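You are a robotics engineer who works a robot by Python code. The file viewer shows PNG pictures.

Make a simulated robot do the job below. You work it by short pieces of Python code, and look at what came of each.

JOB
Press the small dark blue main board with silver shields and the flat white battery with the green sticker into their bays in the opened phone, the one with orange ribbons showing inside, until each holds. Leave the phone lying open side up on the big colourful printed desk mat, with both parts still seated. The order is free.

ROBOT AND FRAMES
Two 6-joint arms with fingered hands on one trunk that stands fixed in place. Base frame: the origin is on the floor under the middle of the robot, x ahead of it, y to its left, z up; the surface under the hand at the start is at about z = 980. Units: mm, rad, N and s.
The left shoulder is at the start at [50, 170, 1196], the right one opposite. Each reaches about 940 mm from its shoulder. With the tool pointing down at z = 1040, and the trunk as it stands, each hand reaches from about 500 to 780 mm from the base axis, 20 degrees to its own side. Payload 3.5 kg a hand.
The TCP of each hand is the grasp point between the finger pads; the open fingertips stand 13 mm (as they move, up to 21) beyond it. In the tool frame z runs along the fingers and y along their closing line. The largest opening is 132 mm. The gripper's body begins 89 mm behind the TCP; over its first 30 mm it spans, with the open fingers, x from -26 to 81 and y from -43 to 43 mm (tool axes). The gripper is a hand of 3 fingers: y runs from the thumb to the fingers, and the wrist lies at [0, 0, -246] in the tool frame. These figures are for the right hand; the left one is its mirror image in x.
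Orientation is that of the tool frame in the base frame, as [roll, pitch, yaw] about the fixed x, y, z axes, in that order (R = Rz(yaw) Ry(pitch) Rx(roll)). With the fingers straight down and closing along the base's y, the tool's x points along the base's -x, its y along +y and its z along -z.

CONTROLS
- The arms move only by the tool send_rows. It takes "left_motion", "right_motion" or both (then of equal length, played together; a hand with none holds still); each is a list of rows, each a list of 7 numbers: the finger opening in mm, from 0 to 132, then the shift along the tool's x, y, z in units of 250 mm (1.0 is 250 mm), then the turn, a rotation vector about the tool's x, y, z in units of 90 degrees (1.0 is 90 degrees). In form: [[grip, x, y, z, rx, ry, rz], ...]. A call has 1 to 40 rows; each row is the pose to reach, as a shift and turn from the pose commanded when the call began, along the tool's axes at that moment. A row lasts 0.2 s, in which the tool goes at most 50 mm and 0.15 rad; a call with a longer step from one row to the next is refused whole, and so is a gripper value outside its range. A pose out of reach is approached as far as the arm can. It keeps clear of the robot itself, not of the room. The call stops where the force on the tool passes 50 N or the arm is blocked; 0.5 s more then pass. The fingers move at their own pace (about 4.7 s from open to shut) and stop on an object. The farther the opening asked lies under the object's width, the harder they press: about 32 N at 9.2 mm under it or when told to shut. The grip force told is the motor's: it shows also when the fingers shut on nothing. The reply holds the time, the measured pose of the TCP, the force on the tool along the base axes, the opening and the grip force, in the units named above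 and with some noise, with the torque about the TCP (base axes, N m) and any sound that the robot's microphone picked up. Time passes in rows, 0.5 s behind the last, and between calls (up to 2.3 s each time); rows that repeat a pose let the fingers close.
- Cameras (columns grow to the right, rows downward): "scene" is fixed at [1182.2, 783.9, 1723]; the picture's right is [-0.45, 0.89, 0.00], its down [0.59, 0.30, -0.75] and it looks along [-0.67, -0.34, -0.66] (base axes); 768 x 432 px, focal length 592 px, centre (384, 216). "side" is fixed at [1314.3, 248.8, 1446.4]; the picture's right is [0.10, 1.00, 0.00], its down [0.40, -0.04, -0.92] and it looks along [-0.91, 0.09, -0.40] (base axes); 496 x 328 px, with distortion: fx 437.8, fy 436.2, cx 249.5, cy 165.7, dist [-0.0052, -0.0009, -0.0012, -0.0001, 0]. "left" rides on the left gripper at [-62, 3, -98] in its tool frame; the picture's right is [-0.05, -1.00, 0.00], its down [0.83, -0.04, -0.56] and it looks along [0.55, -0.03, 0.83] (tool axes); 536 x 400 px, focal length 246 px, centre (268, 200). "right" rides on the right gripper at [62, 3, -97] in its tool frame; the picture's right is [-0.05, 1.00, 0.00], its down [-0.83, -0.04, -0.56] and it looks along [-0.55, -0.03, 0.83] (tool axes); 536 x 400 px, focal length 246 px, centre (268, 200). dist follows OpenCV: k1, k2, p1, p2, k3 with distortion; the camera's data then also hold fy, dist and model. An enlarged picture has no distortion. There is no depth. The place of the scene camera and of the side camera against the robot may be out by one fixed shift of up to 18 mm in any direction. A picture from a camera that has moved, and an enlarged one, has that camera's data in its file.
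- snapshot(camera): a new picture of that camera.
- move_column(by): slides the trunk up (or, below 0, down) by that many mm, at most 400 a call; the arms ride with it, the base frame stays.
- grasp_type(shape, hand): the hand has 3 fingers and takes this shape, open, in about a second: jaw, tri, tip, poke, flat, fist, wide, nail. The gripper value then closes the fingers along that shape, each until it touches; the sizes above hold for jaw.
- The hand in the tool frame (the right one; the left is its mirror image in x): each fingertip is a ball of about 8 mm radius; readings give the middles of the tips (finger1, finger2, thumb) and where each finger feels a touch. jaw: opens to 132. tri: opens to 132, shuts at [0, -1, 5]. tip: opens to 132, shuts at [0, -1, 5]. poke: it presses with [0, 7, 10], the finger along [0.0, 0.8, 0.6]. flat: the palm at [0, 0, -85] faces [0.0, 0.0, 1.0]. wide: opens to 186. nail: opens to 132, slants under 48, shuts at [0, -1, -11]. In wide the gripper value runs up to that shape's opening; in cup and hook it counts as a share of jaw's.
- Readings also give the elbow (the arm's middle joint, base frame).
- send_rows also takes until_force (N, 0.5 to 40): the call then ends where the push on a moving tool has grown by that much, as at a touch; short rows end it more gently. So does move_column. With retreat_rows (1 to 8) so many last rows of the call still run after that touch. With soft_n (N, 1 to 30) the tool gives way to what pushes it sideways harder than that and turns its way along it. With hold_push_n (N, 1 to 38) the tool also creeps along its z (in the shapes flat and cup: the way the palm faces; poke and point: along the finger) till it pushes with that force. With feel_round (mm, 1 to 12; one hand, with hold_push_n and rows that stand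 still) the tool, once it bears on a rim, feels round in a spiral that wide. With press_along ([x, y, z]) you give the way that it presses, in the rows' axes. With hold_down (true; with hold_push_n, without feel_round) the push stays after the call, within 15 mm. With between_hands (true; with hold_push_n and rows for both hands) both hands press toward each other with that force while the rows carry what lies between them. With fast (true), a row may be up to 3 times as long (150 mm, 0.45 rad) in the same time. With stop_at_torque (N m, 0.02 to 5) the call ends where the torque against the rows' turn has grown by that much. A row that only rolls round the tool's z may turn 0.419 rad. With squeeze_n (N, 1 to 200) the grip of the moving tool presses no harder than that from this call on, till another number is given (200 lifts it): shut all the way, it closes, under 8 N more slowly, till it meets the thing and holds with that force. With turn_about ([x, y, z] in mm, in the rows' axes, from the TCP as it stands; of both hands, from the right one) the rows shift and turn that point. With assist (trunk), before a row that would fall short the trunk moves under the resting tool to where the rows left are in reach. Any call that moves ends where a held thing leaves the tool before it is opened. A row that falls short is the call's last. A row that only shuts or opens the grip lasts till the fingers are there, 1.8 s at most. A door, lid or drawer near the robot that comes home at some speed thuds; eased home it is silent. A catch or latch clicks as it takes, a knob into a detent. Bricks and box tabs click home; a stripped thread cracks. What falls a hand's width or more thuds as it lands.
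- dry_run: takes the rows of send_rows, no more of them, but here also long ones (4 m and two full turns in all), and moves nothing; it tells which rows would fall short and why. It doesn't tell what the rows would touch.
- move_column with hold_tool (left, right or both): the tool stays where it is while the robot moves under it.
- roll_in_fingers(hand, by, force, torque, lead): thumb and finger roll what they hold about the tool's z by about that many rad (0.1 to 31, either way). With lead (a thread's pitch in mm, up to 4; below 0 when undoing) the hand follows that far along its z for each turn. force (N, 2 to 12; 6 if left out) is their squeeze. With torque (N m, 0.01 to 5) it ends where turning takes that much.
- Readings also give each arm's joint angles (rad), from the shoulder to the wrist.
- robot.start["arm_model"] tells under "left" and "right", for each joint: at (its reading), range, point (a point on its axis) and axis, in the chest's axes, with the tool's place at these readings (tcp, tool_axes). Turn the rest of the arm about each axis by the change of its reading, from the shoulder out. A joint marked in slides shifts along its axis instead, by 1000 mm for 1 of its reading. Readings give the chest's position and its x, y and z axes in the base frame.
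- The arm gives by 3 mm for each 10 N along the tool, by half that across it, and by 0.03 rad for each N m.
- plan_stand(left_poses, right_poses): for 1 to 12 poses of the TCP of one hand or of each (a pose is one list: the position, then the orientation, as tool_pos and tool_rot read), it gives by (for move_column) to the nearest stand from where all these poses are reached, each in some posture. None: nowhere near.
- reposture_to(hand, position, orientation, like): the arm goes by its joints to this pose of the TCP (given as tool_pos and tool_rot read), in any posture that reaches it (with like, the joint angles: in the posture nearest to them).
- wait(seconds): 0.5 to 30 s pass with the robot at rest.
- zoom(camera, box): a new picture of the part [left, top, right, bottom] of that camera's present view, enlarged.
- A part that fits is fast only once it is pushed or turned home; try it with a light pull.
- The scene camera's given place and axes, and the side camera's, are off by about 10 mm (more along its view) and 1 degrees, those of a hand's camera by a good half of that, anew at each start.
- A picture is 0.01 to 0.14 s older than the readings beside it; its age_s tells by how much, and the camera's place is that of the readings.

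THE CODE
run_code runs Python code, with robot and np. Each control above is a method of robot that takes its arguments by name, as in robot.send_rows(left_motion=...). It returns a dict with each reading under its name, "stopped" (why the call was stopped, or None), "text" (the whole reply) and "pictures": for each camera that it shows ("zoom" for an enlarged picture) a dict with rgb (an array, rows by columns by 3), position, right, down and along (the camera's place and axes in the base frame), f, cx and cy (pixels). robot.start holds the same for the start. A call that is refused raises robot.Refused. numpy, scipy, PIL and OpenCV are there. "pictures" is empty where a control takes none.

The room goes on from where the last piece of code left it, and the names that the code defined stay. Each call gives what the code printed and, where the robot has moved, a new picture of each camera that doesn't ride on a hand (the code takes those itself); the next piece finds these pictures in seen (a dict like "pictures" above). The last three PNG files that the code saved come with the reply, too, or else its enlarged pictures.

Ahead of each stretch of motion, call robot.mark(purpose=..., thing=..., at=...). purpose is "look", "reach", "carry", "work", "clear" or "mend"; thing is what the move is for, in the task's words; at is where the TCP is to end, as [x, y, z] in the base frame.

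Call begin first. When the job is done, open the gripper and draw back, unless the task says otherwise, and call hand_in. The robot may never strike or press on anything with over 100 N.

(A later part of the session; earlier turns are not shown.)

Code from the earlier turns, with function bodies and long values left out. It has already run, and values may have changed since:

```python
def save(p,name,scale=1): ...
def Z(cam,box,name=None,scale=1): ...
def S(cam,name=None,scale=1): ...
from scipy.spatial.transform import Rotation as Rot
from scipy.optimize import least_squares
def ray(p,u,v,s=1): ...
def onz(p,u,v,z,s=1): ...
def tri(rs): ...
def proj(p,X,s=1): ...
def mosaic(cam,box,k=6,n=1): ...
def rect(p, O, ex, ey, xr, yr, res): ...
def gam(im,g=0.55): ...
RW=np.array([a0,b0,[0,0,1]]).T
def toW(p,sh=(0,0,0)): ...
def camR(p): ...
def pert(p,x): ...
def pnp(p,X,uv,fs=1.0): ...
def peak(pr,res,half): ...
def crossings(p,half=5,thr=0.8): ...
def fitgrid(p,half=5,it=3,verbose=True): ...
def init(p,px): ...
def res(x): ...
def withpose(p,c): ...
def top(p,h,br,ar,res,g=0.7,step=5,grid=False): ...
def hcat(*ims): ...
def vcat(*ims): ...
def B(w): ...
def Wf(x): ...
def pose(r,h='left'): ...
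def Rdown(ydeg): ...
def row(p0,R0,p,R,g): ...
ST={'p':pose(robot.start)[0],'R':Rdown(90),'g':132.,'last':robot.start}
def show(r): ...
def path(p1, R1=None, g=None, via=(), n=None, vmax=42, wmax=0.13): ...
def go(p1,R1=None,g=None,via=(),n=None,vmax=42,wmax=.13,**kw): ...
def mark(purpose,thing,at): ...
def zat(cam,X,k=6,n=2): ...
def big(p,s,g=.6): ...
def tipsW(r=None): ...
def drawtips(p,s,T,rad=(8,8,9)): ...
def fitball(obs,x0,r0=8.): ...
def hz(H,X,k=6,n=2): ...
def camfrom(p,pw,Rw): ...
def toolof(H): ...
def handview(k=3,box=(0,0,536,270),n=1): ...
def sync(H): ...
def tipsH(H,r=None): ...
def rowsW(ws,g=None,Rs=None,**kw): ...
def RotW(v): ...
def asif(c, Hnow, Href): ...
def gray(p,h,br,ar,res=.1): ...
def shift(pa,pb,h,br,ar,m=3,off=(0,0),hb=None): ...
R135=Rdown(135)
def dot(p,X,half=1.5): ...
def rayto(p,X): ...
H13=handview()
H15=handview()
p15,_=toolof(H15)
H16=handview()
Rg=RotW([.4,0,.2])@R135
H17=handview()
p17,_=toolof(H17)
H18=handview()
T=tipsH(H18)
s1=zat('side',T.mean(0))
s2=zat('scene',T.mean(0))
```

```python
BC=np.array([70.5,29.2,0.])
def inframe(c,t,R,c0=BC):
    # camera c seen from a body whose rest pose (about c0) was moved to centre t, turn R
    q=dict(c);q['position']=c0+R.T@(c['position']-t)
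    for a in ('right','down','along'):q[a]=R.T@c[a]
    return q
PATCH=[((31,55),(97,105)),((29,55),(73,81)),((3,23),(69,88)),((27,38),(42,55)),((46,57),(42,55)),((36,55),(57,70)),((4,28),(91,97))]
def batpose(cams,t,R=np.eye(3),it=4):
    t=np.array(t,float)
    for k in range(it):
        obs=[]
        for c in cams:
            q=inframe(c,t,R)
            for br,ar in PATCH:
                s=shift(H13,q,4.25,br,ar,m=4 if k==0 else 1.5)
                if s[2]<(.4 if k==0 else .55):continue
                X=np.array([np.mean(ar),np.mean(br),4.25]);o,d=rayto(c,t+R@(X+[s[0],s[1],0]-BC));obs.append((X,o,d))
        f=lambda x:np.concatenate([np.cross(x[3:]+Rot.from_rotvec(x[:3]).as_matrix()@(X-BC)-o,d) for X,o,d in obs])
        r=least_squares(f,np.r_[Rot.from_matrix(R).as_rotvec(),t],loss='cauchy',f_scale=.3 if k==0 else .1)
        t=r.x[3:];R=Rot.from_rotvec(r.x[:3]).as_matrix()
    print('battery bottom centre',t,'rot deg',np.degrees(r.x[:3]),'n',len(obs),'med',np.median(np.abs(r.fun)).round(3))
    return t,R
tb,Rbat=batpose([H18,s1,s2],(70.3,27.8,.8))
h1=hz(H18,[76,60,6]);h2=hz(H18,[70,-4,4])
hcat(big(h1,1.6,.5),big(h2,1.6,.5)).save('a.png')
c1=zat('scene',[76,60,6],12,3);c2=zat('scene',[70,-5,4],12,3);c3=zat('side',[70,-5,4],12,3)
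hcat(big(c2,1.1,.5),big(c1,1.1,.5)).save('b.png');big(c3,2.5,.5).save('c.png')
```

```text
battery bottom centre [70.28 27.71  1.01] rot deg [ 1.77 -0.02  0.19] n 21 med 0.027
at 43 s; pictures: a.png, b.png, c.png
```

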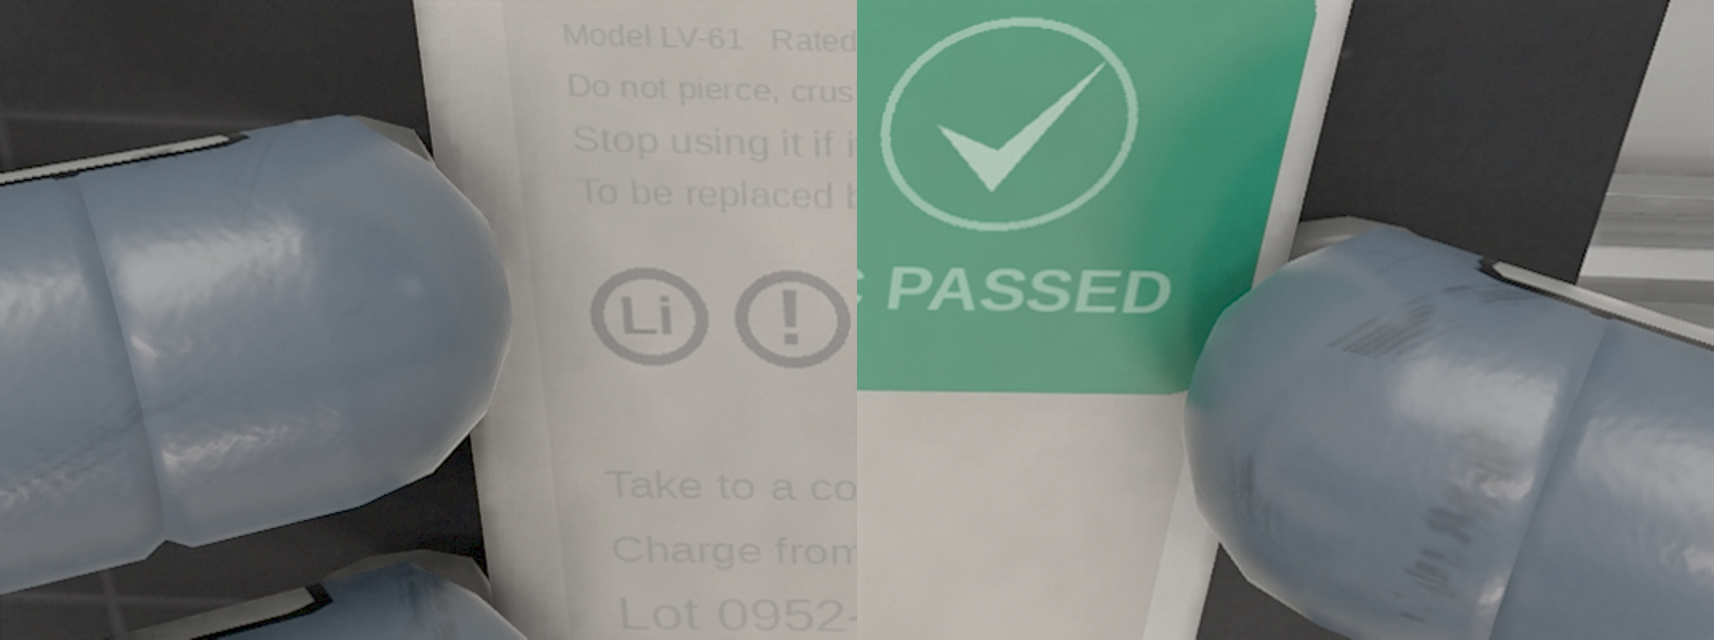

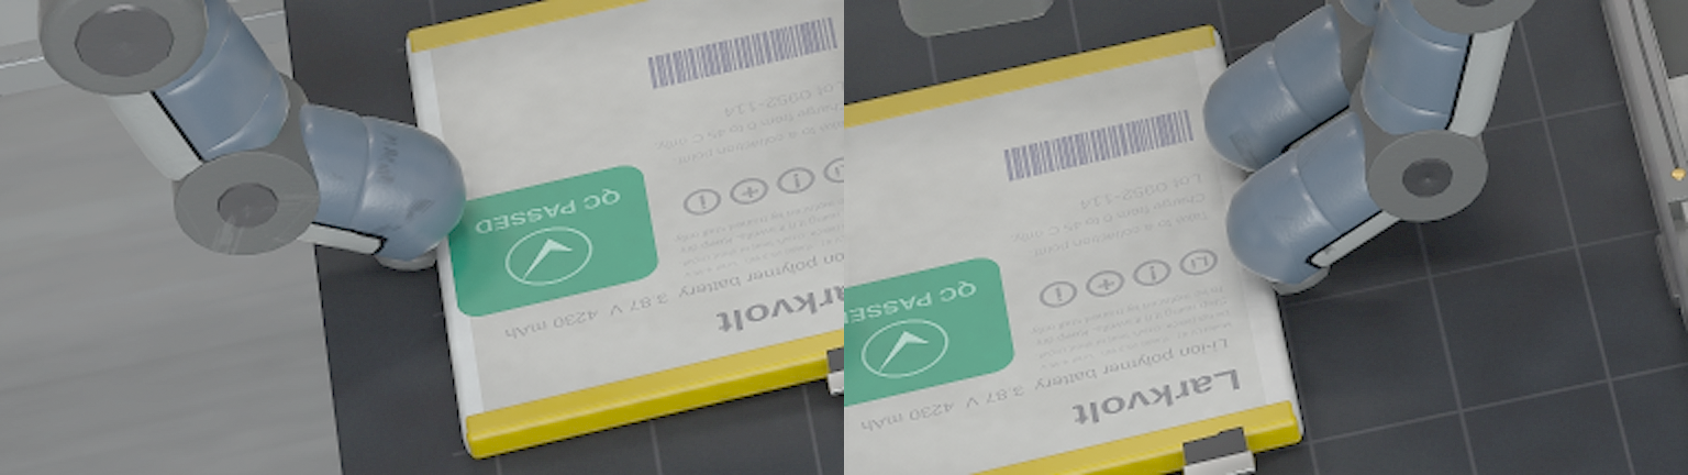

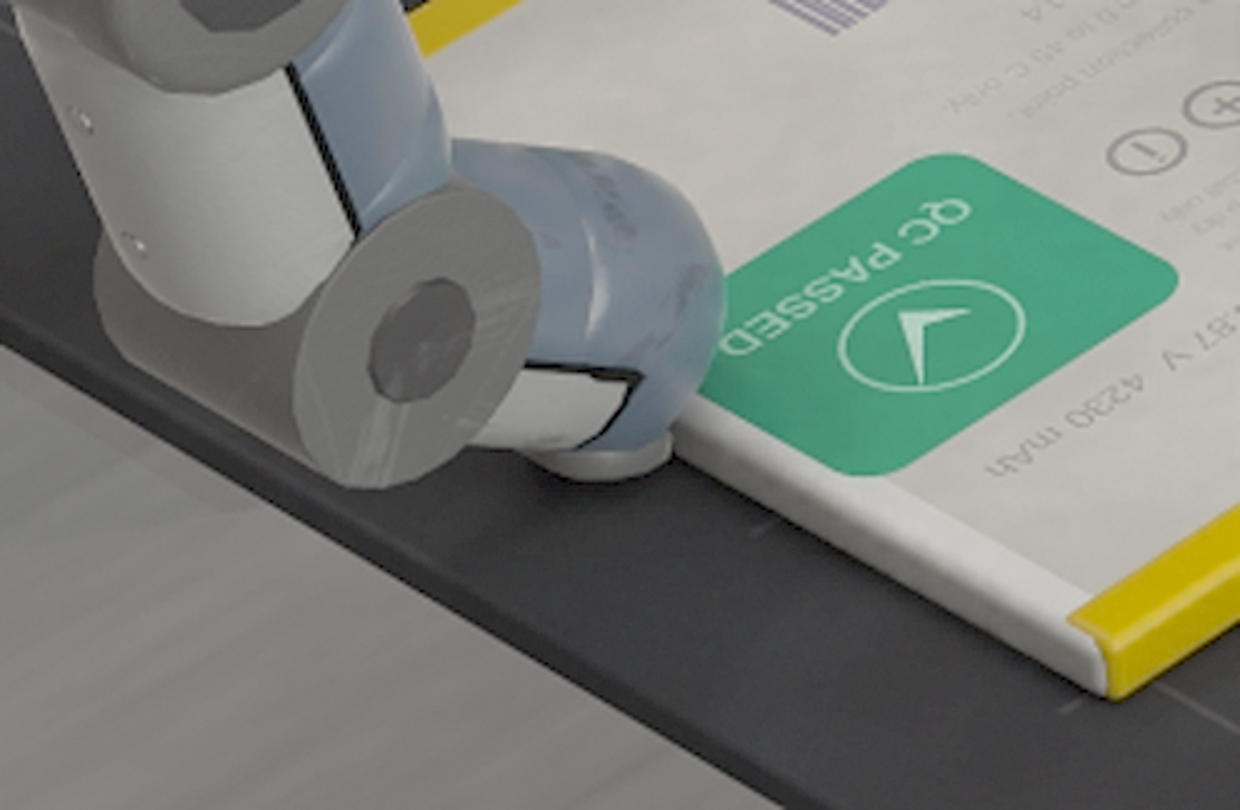

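```python
mark('carry','battery',B((66.4,150.6,9)))
w=Wf(ST['p'])
r=rowsW([w+[0,0,d] for d in (1.5,3.5,6,10,14,17.5,19.5)])
H19=handview();T=tipsH(H19);print(T)
s1=zat('side',T.mean(0));s2=zat('scene',T.mean(0))
big(H19,1).save('a.png');big(s1,3).save('b.png');big(s2,2).save('c.png')
def inhand(H,t,R):
    p,Rt=toolof(H);return Rt.T@(t-p),Rt.T@R
def outhand(H,G):
    p,Rt=toolof(H);return p+Rt@G[0],Rt@G[1]
G18=inhand(H18,tb,Rbat)
if r['left_grip_force']>2:
    tb,Rbat=batpose([H19,s1,s2],*outhand(H19,G18));G19=inhand(H19,tb,Rbat);print(G18[0],G19[0],np.degrees(Rot.from_matrix(G19[1]@G18[1].T).as_rotvec()))
```

```text
time_s: 44.6
left_tool_pos: [636.3, 182.6, 1003.5]
left_tool_rot: [3.133, 0.002, -2.357]
left_contact_force: [0.5, -0.5, -0.2]
left_ft_torque: [0.02, -0.01, -0.01]
left_grip_width: 50.6
left_grip_force: 10.1
left_shape: nail
left_fingertips: [[-12.2, 33.4, -8.9], [12.2, 34.0, -9.9], [0.5, -36.1, -6.4]]
left_touch: [[-11.9, 30.0, -2.3], [11.2, 29.9, -2.6], [1.2, -33.3, 2.2]]
left_joint angles: [0.019, 1.663, 0.0, 0.169, -0.009, -1.667, 2.337]
left joints allow a turn about the tool's z of: [5.236, -0.524]
  W tcp [70.77 28.22 21.  ] cmd [70.39 28.34 20.35] rot err deg [ 0.09 -0.11 -0.25]
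  W tips [array([82.98, 61.53, 30.21]), array([58.57, 62.14, 31.17]), array([70.23, -7.94, 27.09])]
left n 7 / 10 rms px 0.07 pos [133.36  30.59 111.48]
  true tcp [70.43 28.23 19.69] rot vs cmd (a,b,h deg) [ 0.14 -0.14 -0.42]
[[82.74 61.5  28.94]
 [58.34 62.18 29.88]
 [69.78 -7.93 25.75]]
battery bottom centre [70.86 27.02 16.83] rot deg [2.9  0.02 0.15] n 21 med 0.036
[-0.32 -1.22  2.79] [-0.42 -1.24  2.85] [-0.55  0.04  0.03]
at 45 s; pictures: scene, side, a.png, b.png, c.png
```

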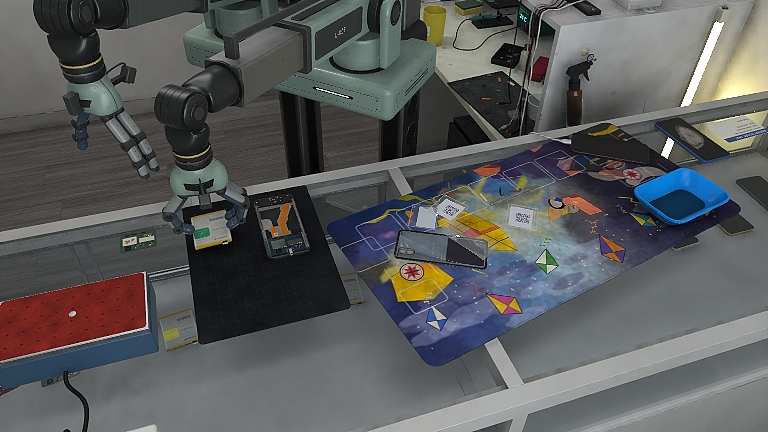

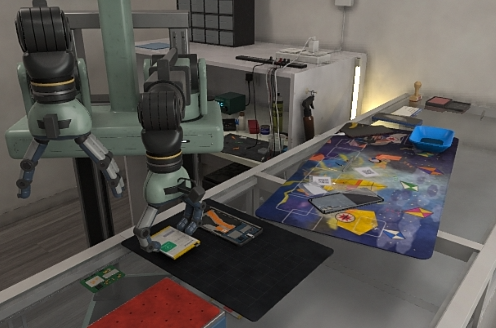

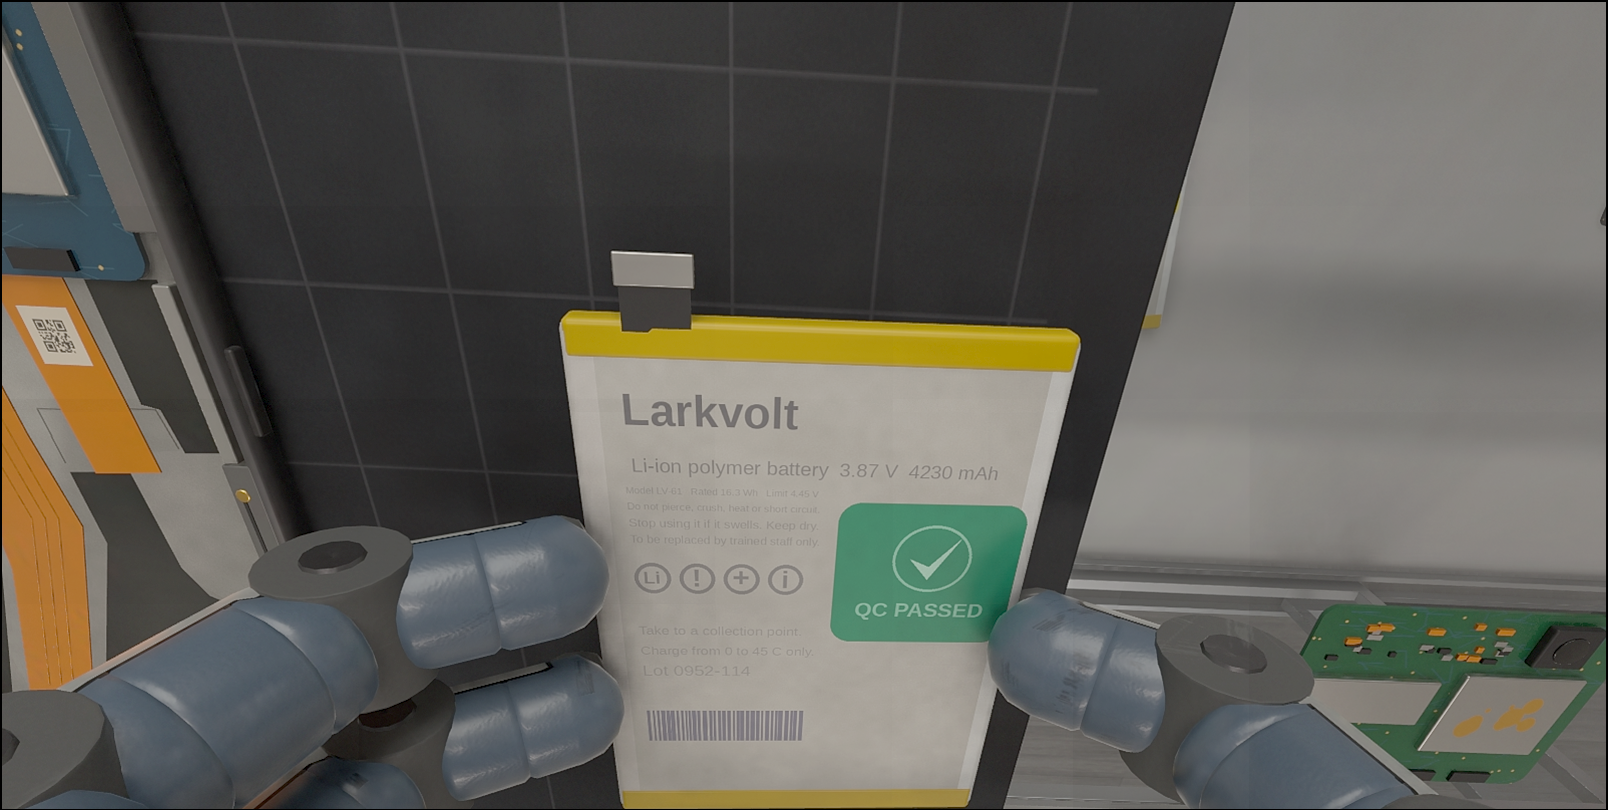

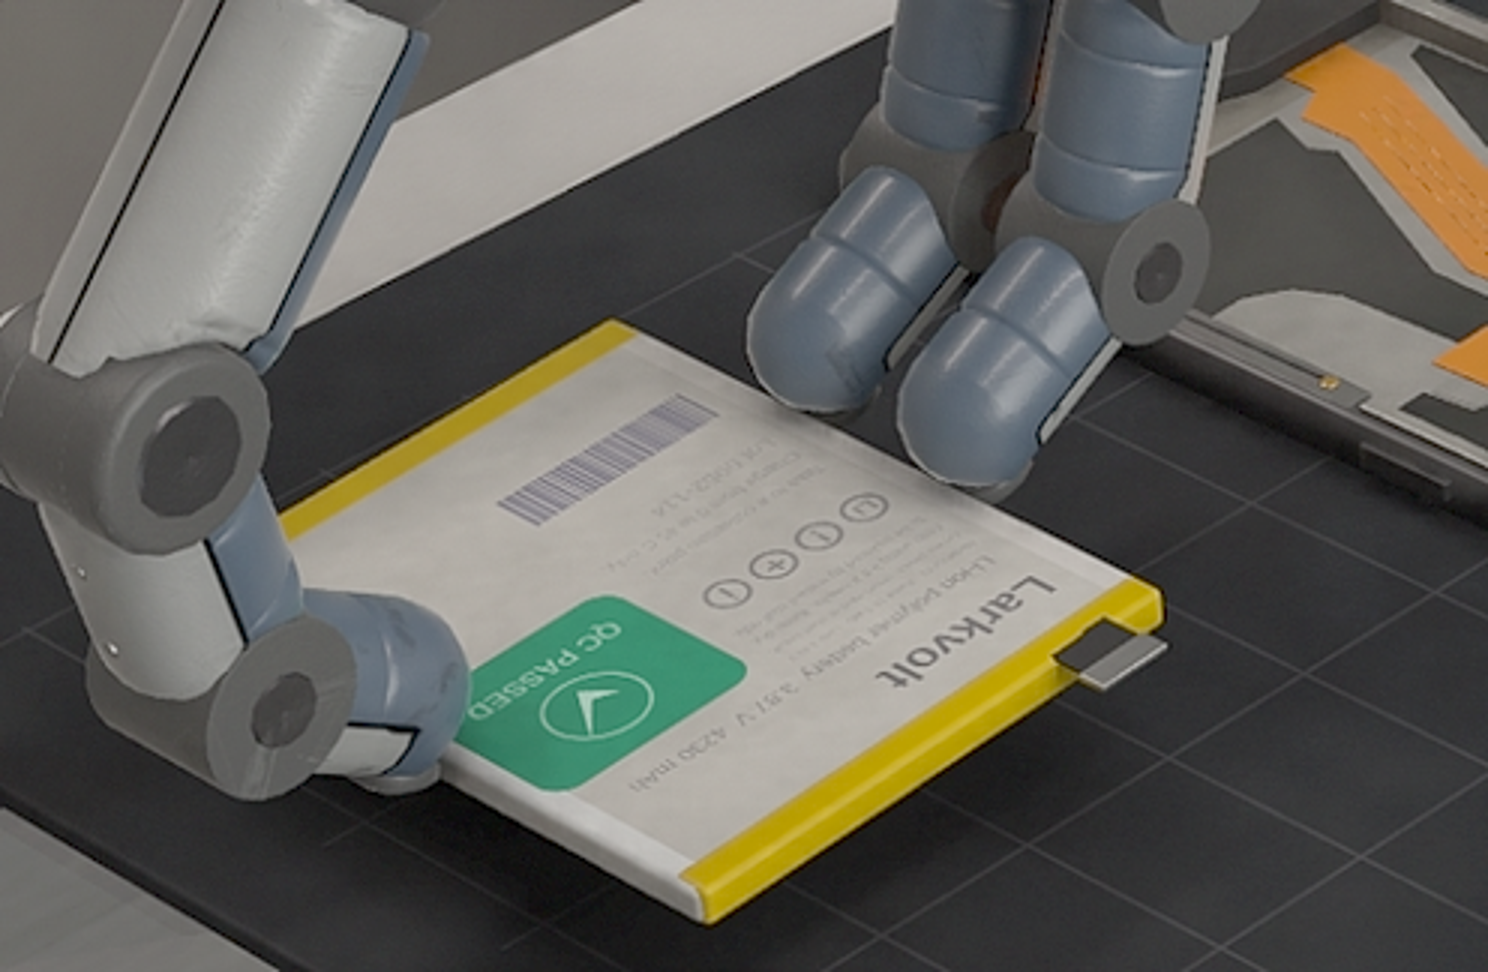

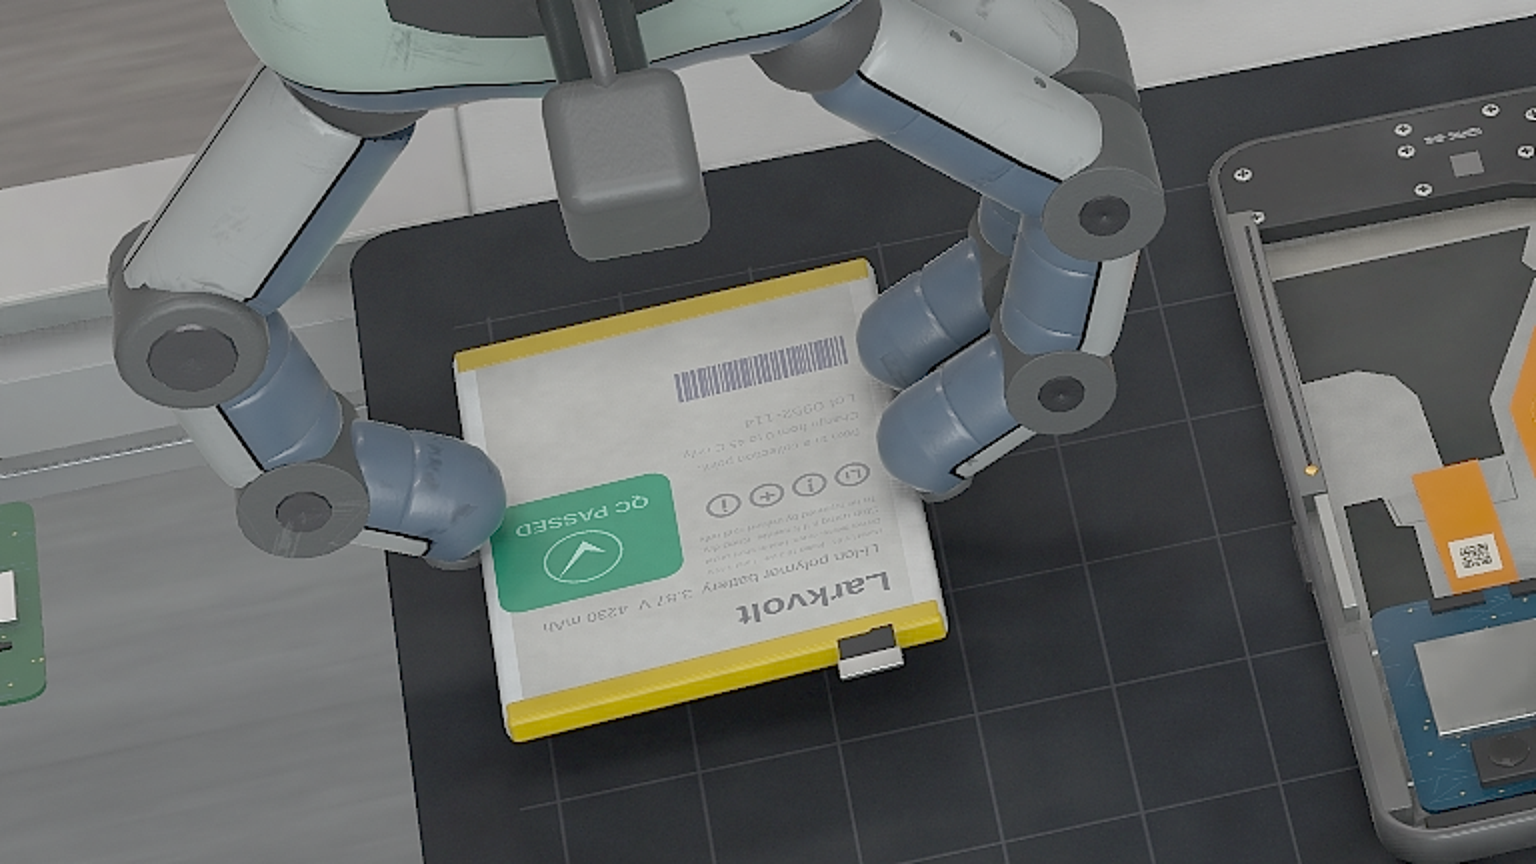

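```python
def aim(H,G,t,rdeg):
    # TCP pose (W position, commanded base turn) that puts the held part at t with turn rdeg
    p,Rt=toolof(H);Rn=Rot.from_rotvec(np.radians(rdeg)).as_matrix()@G[1].T
    return np.array(t)-Rn@G[0],RW@Rn@Rt.T@RW.T@ST['R']
sync(H19)
w,Rn=aim(H19,G19,(66.4,149.35,11.5),(-.8,0,0));print(w)
r=go(B(w),Rn,via=[B((66.6,140,22))],n=11)
H20=handview();T=tipsH(H20);print(T)
s1=zat('side',T.mean(0));s2=zat('scene',T.mean(0))
big(H20,1).save('a.png');big(s1,3).save('b.png');big(s2,2).save('c.png')
tb,Rbat=batpose([H20,s1,s2],*outhand(H20,G19));G20=inhand(H20,tb,Rbat);print(G19[0],G20[0],np.degrees(Rot.from_matrix(G20[1]@G19[1].T).as_rotvec()))
```

```text
[ 65.98 150.74  14.28]
time_s: 47.2
left_tool_pos: [546.9, 266.3, 999.7]
left_tool_rot: [-3.086, -0.003, -2.357]
left_contact_force: [0.2, -0.2, 0.0]
left_ft_torque: [-0.02, 0.01, 0.0]
left_grip_width: 52.0
left_grip_force: 9.8
left_shape: nail
left_fingertips: [[-12.3, 34.4, -8.2], [12.6, 33.7, -7.7], [0.0, -35.1, -7.5]]
left_touch: [[-11.8, 30.5, 0.1], [11.5, 30.5, -0.1], [1.3, -31.9, 2.0]]
left_joint angles: [0.215, 1.67, 0.0, 0.08, 0.047, -1.641, 2.147]
left joints allow a turn about the tool's z of: [5.061, -0.873]
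  W tcp [ 66.74 150.62  17.2 ] cmd [ 65.98 150.74  14.28] rot err deg [ 0.12  0.19 -0.1 ]
  W tips [array([ 79.08, 185.41,  23.44]), array([ 54.18, 184.7 ,  23.05]), array([ 66.74, 115.99,  26.64])]
left n 16 / 18 rms px 0.05 pos [129.45 159.17 107.27]
  true tcp [ 66.22 150.99  16.03] rot vs cmd (a,b,h deg) [ 0.2   0.05 -0.28]
[[ 78.66 185.74  22.35]
 [ 53.75 185.11  21.91]
 [ 66.09 116.35  25.42]]
battery bottom centre [ 66.2  150.28  12.  ] rot deg [-2.16  0.26  0.11] n 20 med 0.037
[-0.42 -1.24  2.85] [ 0.02 -0.5   4.07] [1.42 0.03 0.02]
at 47 s; pictures: scene, side, a.png, b.png, c.png
```

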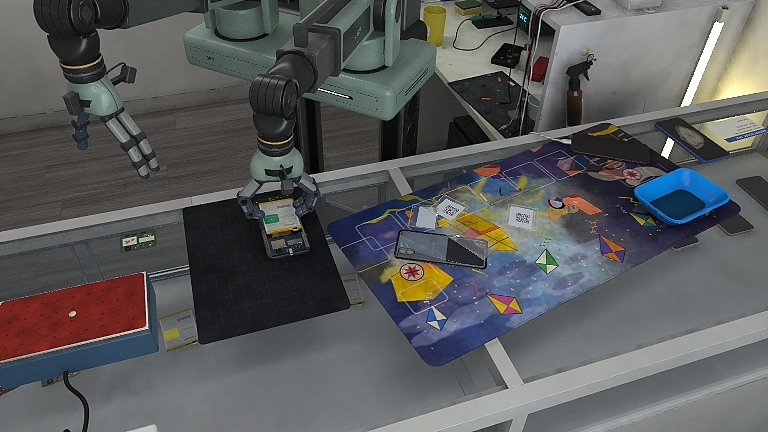

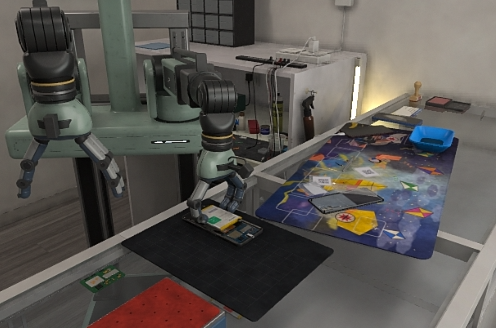

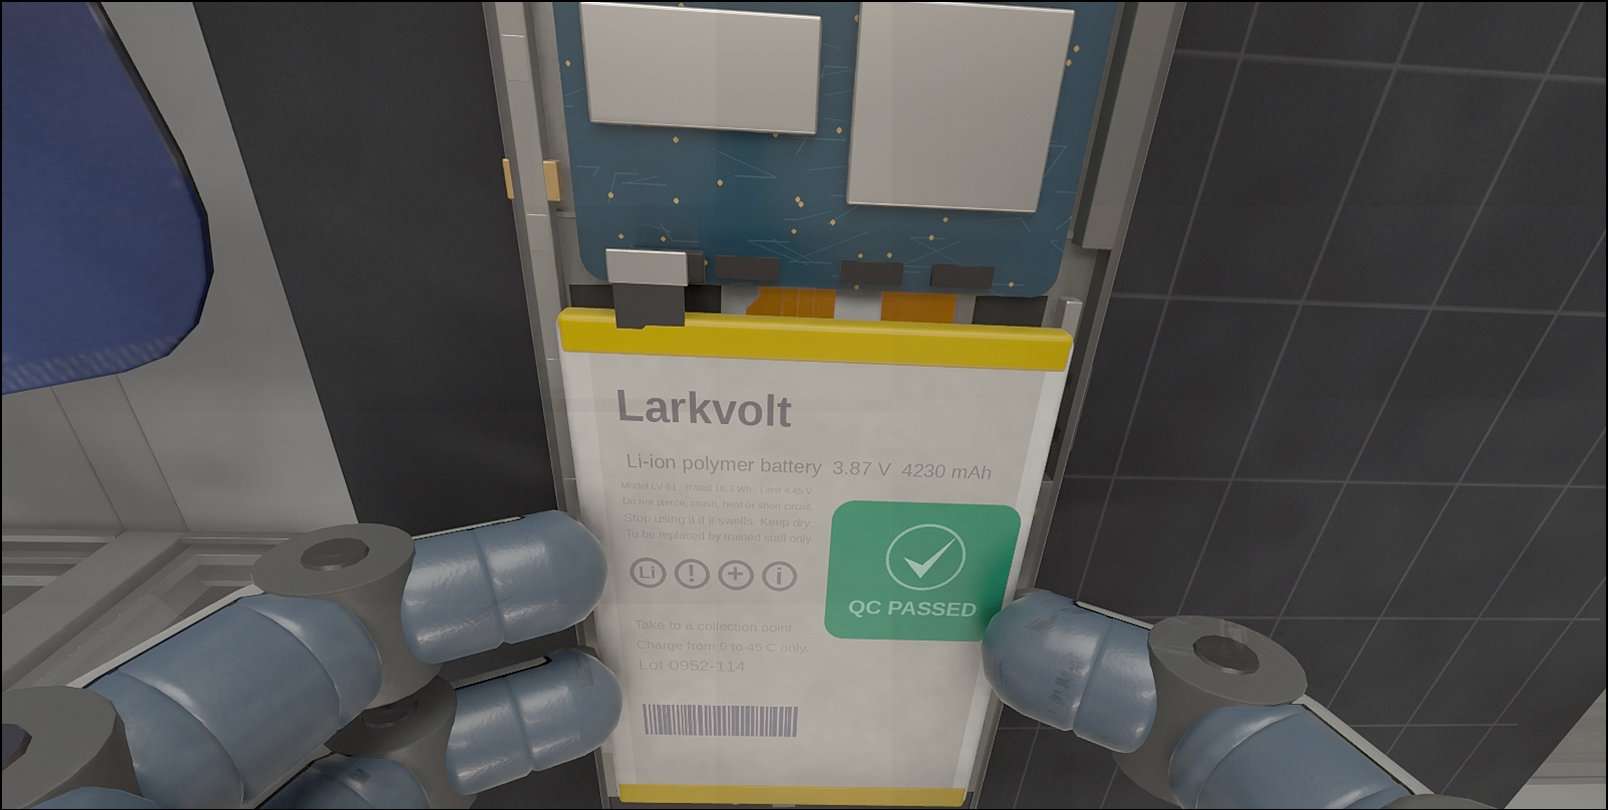

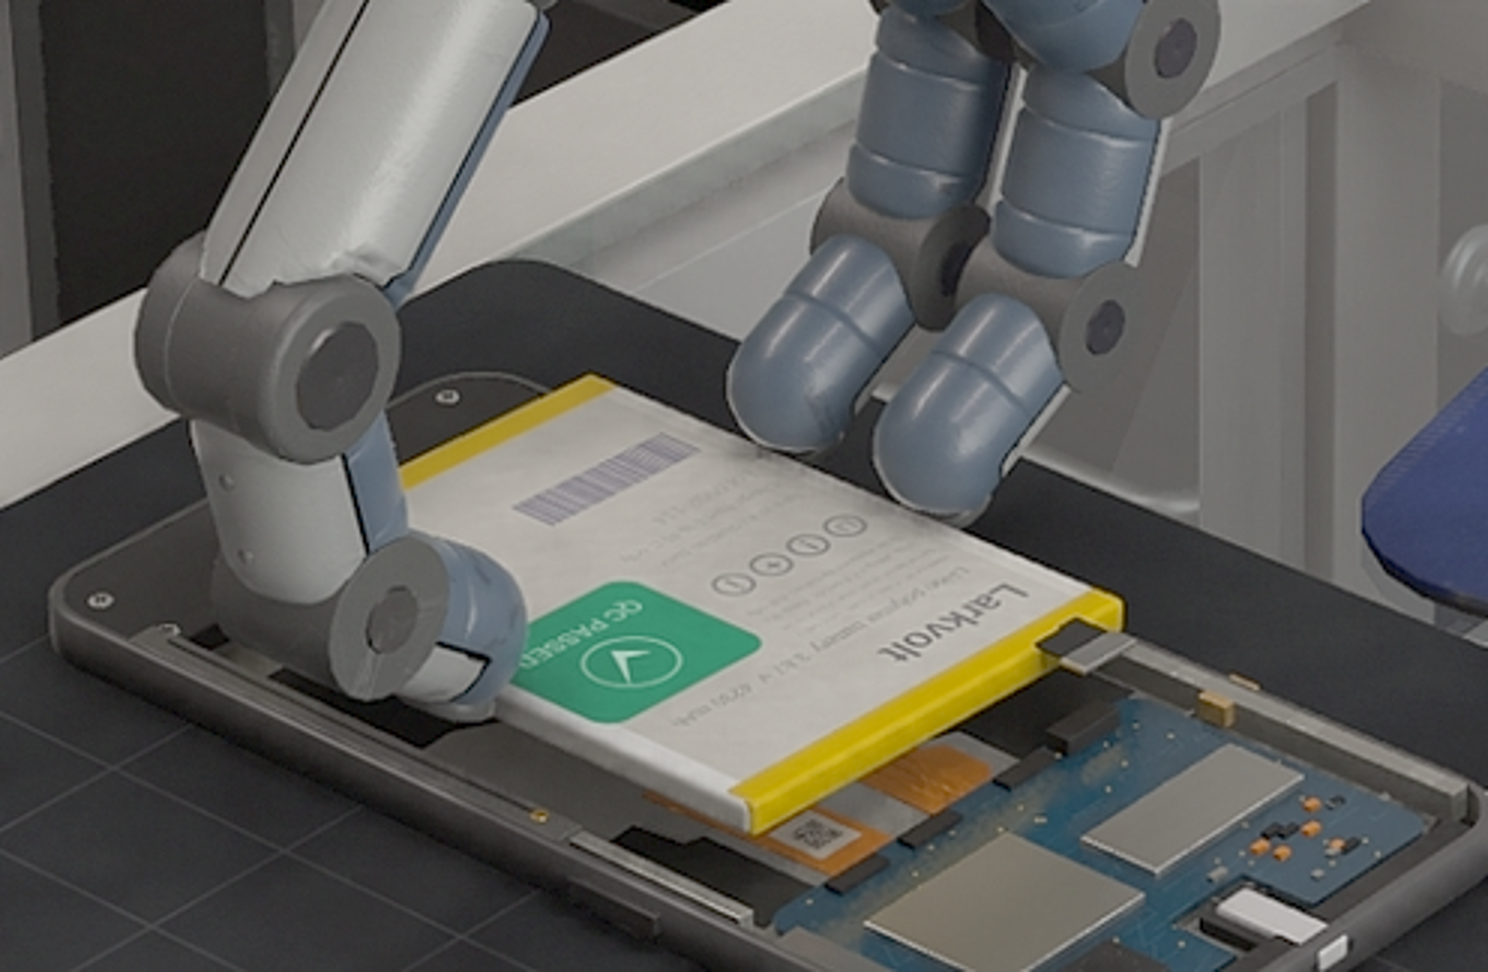

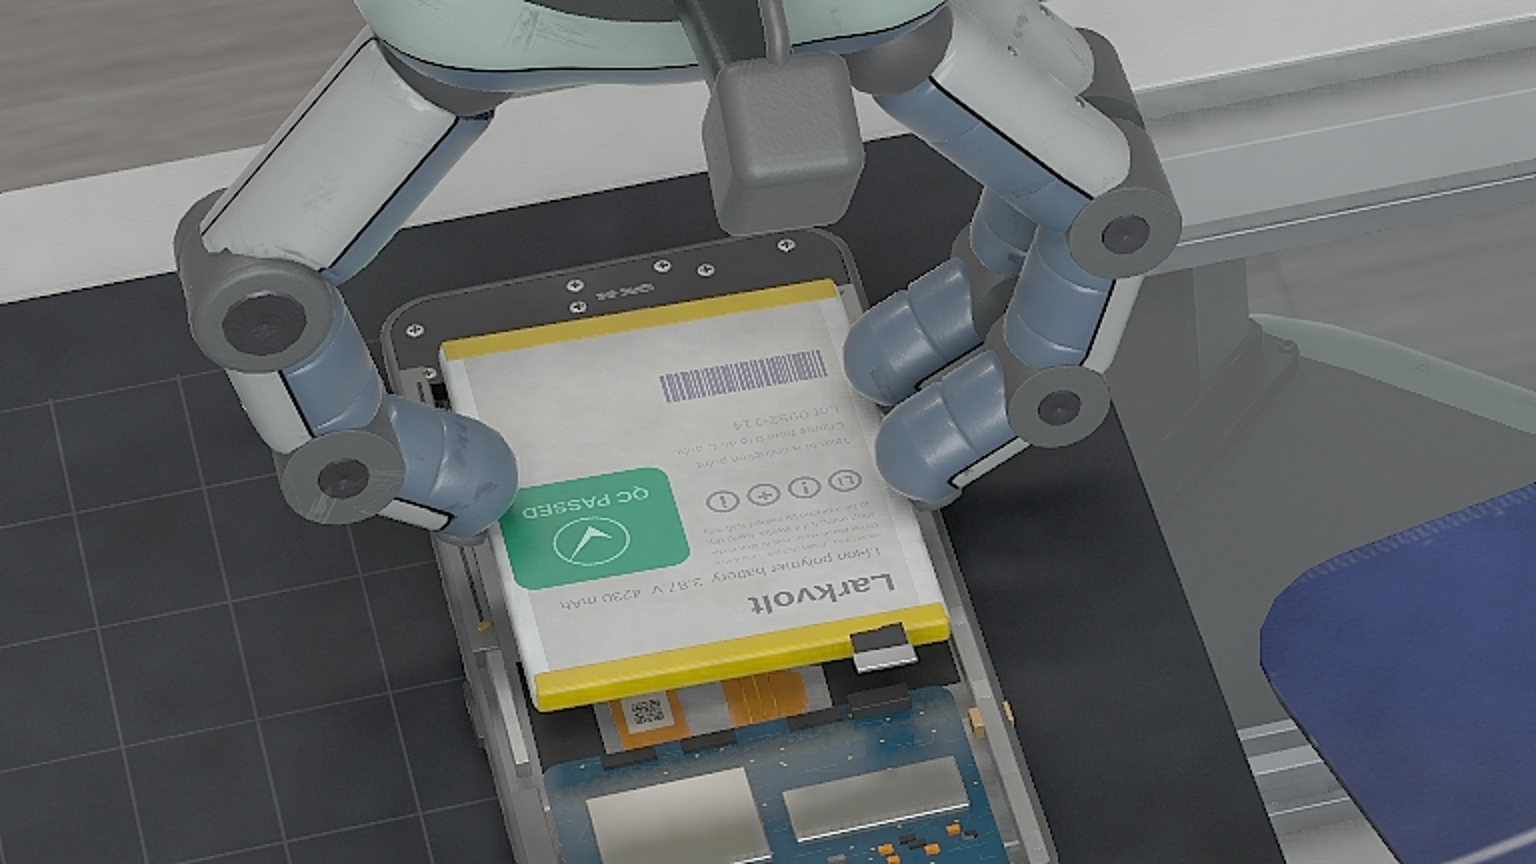

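```python
sync(H20)
w,Rn=aim(H20,G20,(66.35,149.45,0),(-1.3,.1,.11));print(w)
hs=(10.5,9,8,7,6,5,4,3,2)
r=rowsW([w+[0,0,h] for h in hs],Rs=[Rn]*len(hs),until_force=2.5)
H21=handview();T=tipsH(H21);print(T)
s1=zat('side',T.mean(0));s2=zat('scene',T.mean(0))
big(H21,1).save('a.png');big(s1,3).save('b.png');big(s2,2).save('c.png')
tb,Rbat=batpose([H21,s1,s2],*outhand(H21,G20));G21=inhand(H21,tb,Rbat);print(G20[0],G21[0],np.degrees(Rot.from_matrix(G21[1]@G20[1].T).as_rotvec()))
```

```text
[ 66.36 150.1    4.04]
time_s: 49.5
left_tool_pos: [546.7, 266.4, 991.8]
left_tool_rot: [-3.104, 0.001, -2.357]
left_contact_force: [-0.6, -0.4, 0.6]
left_ft_torque: [0.03, 0.02, 0.03]
left_grip_width: 52.0
left_grip_force: 9.9
left_shape: nail
left_fingertips: [[-12.3, 34.4, -8.2], [12.6, 33.7, -7.7], [0.0, -35.1, -7.5]]
left_touch: [[-12.4, 30.9, 0.5], [11.1, 31.0, 0.2], [0.6, -31.9, 2.2]]
left_joint angles: [0.206, 1.655, 0.0, 0.082, 0.03, -1.632, 2.154]
left joints allow a turn about the tool's z of: [5.061, -0.698]
heard: snap
stopped in row 9 (left hand): the force on the tool changed by as much as was asked; the commanded pose now lies on the row's line, as far along as the tool got
  W tcp [ 66.67 150.83   9.3 ] cmd [ 66.67 150.83   9.3 ] rot err deg [ 0.28  0.12 -0.1 ]
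  W tips [array([ 78.99, 185.5 ,  16.21]), array([ 54.09, 184.8 ,  15.72]), array([ 66.63, 116.03,  18.11])]
left n 14 / 15 rms px 0.07 pos [128.93 157.37  99.62]
  true tcp [ 66.02 150.77   8.03] rot vs cmd (a,b,h deg) [ 0.33  0.01 -0.26]
[[ 78.43 185.4   15.  ]
 [ 53.53 184.77  14.45]
 [ 65.87 115.97  16.82]]
battery bottom centre [ 66.18 149.97   4.01] rot deg [-0.9   0.07  0.13] n 20 med 0.04
[ 0.02 -0.5   4.07] [-0.15 -0.65  4.05] [-0.27  0.01 -0.01]
at 49 s; pictures: scene, side, a.png, b.png, c.png
```

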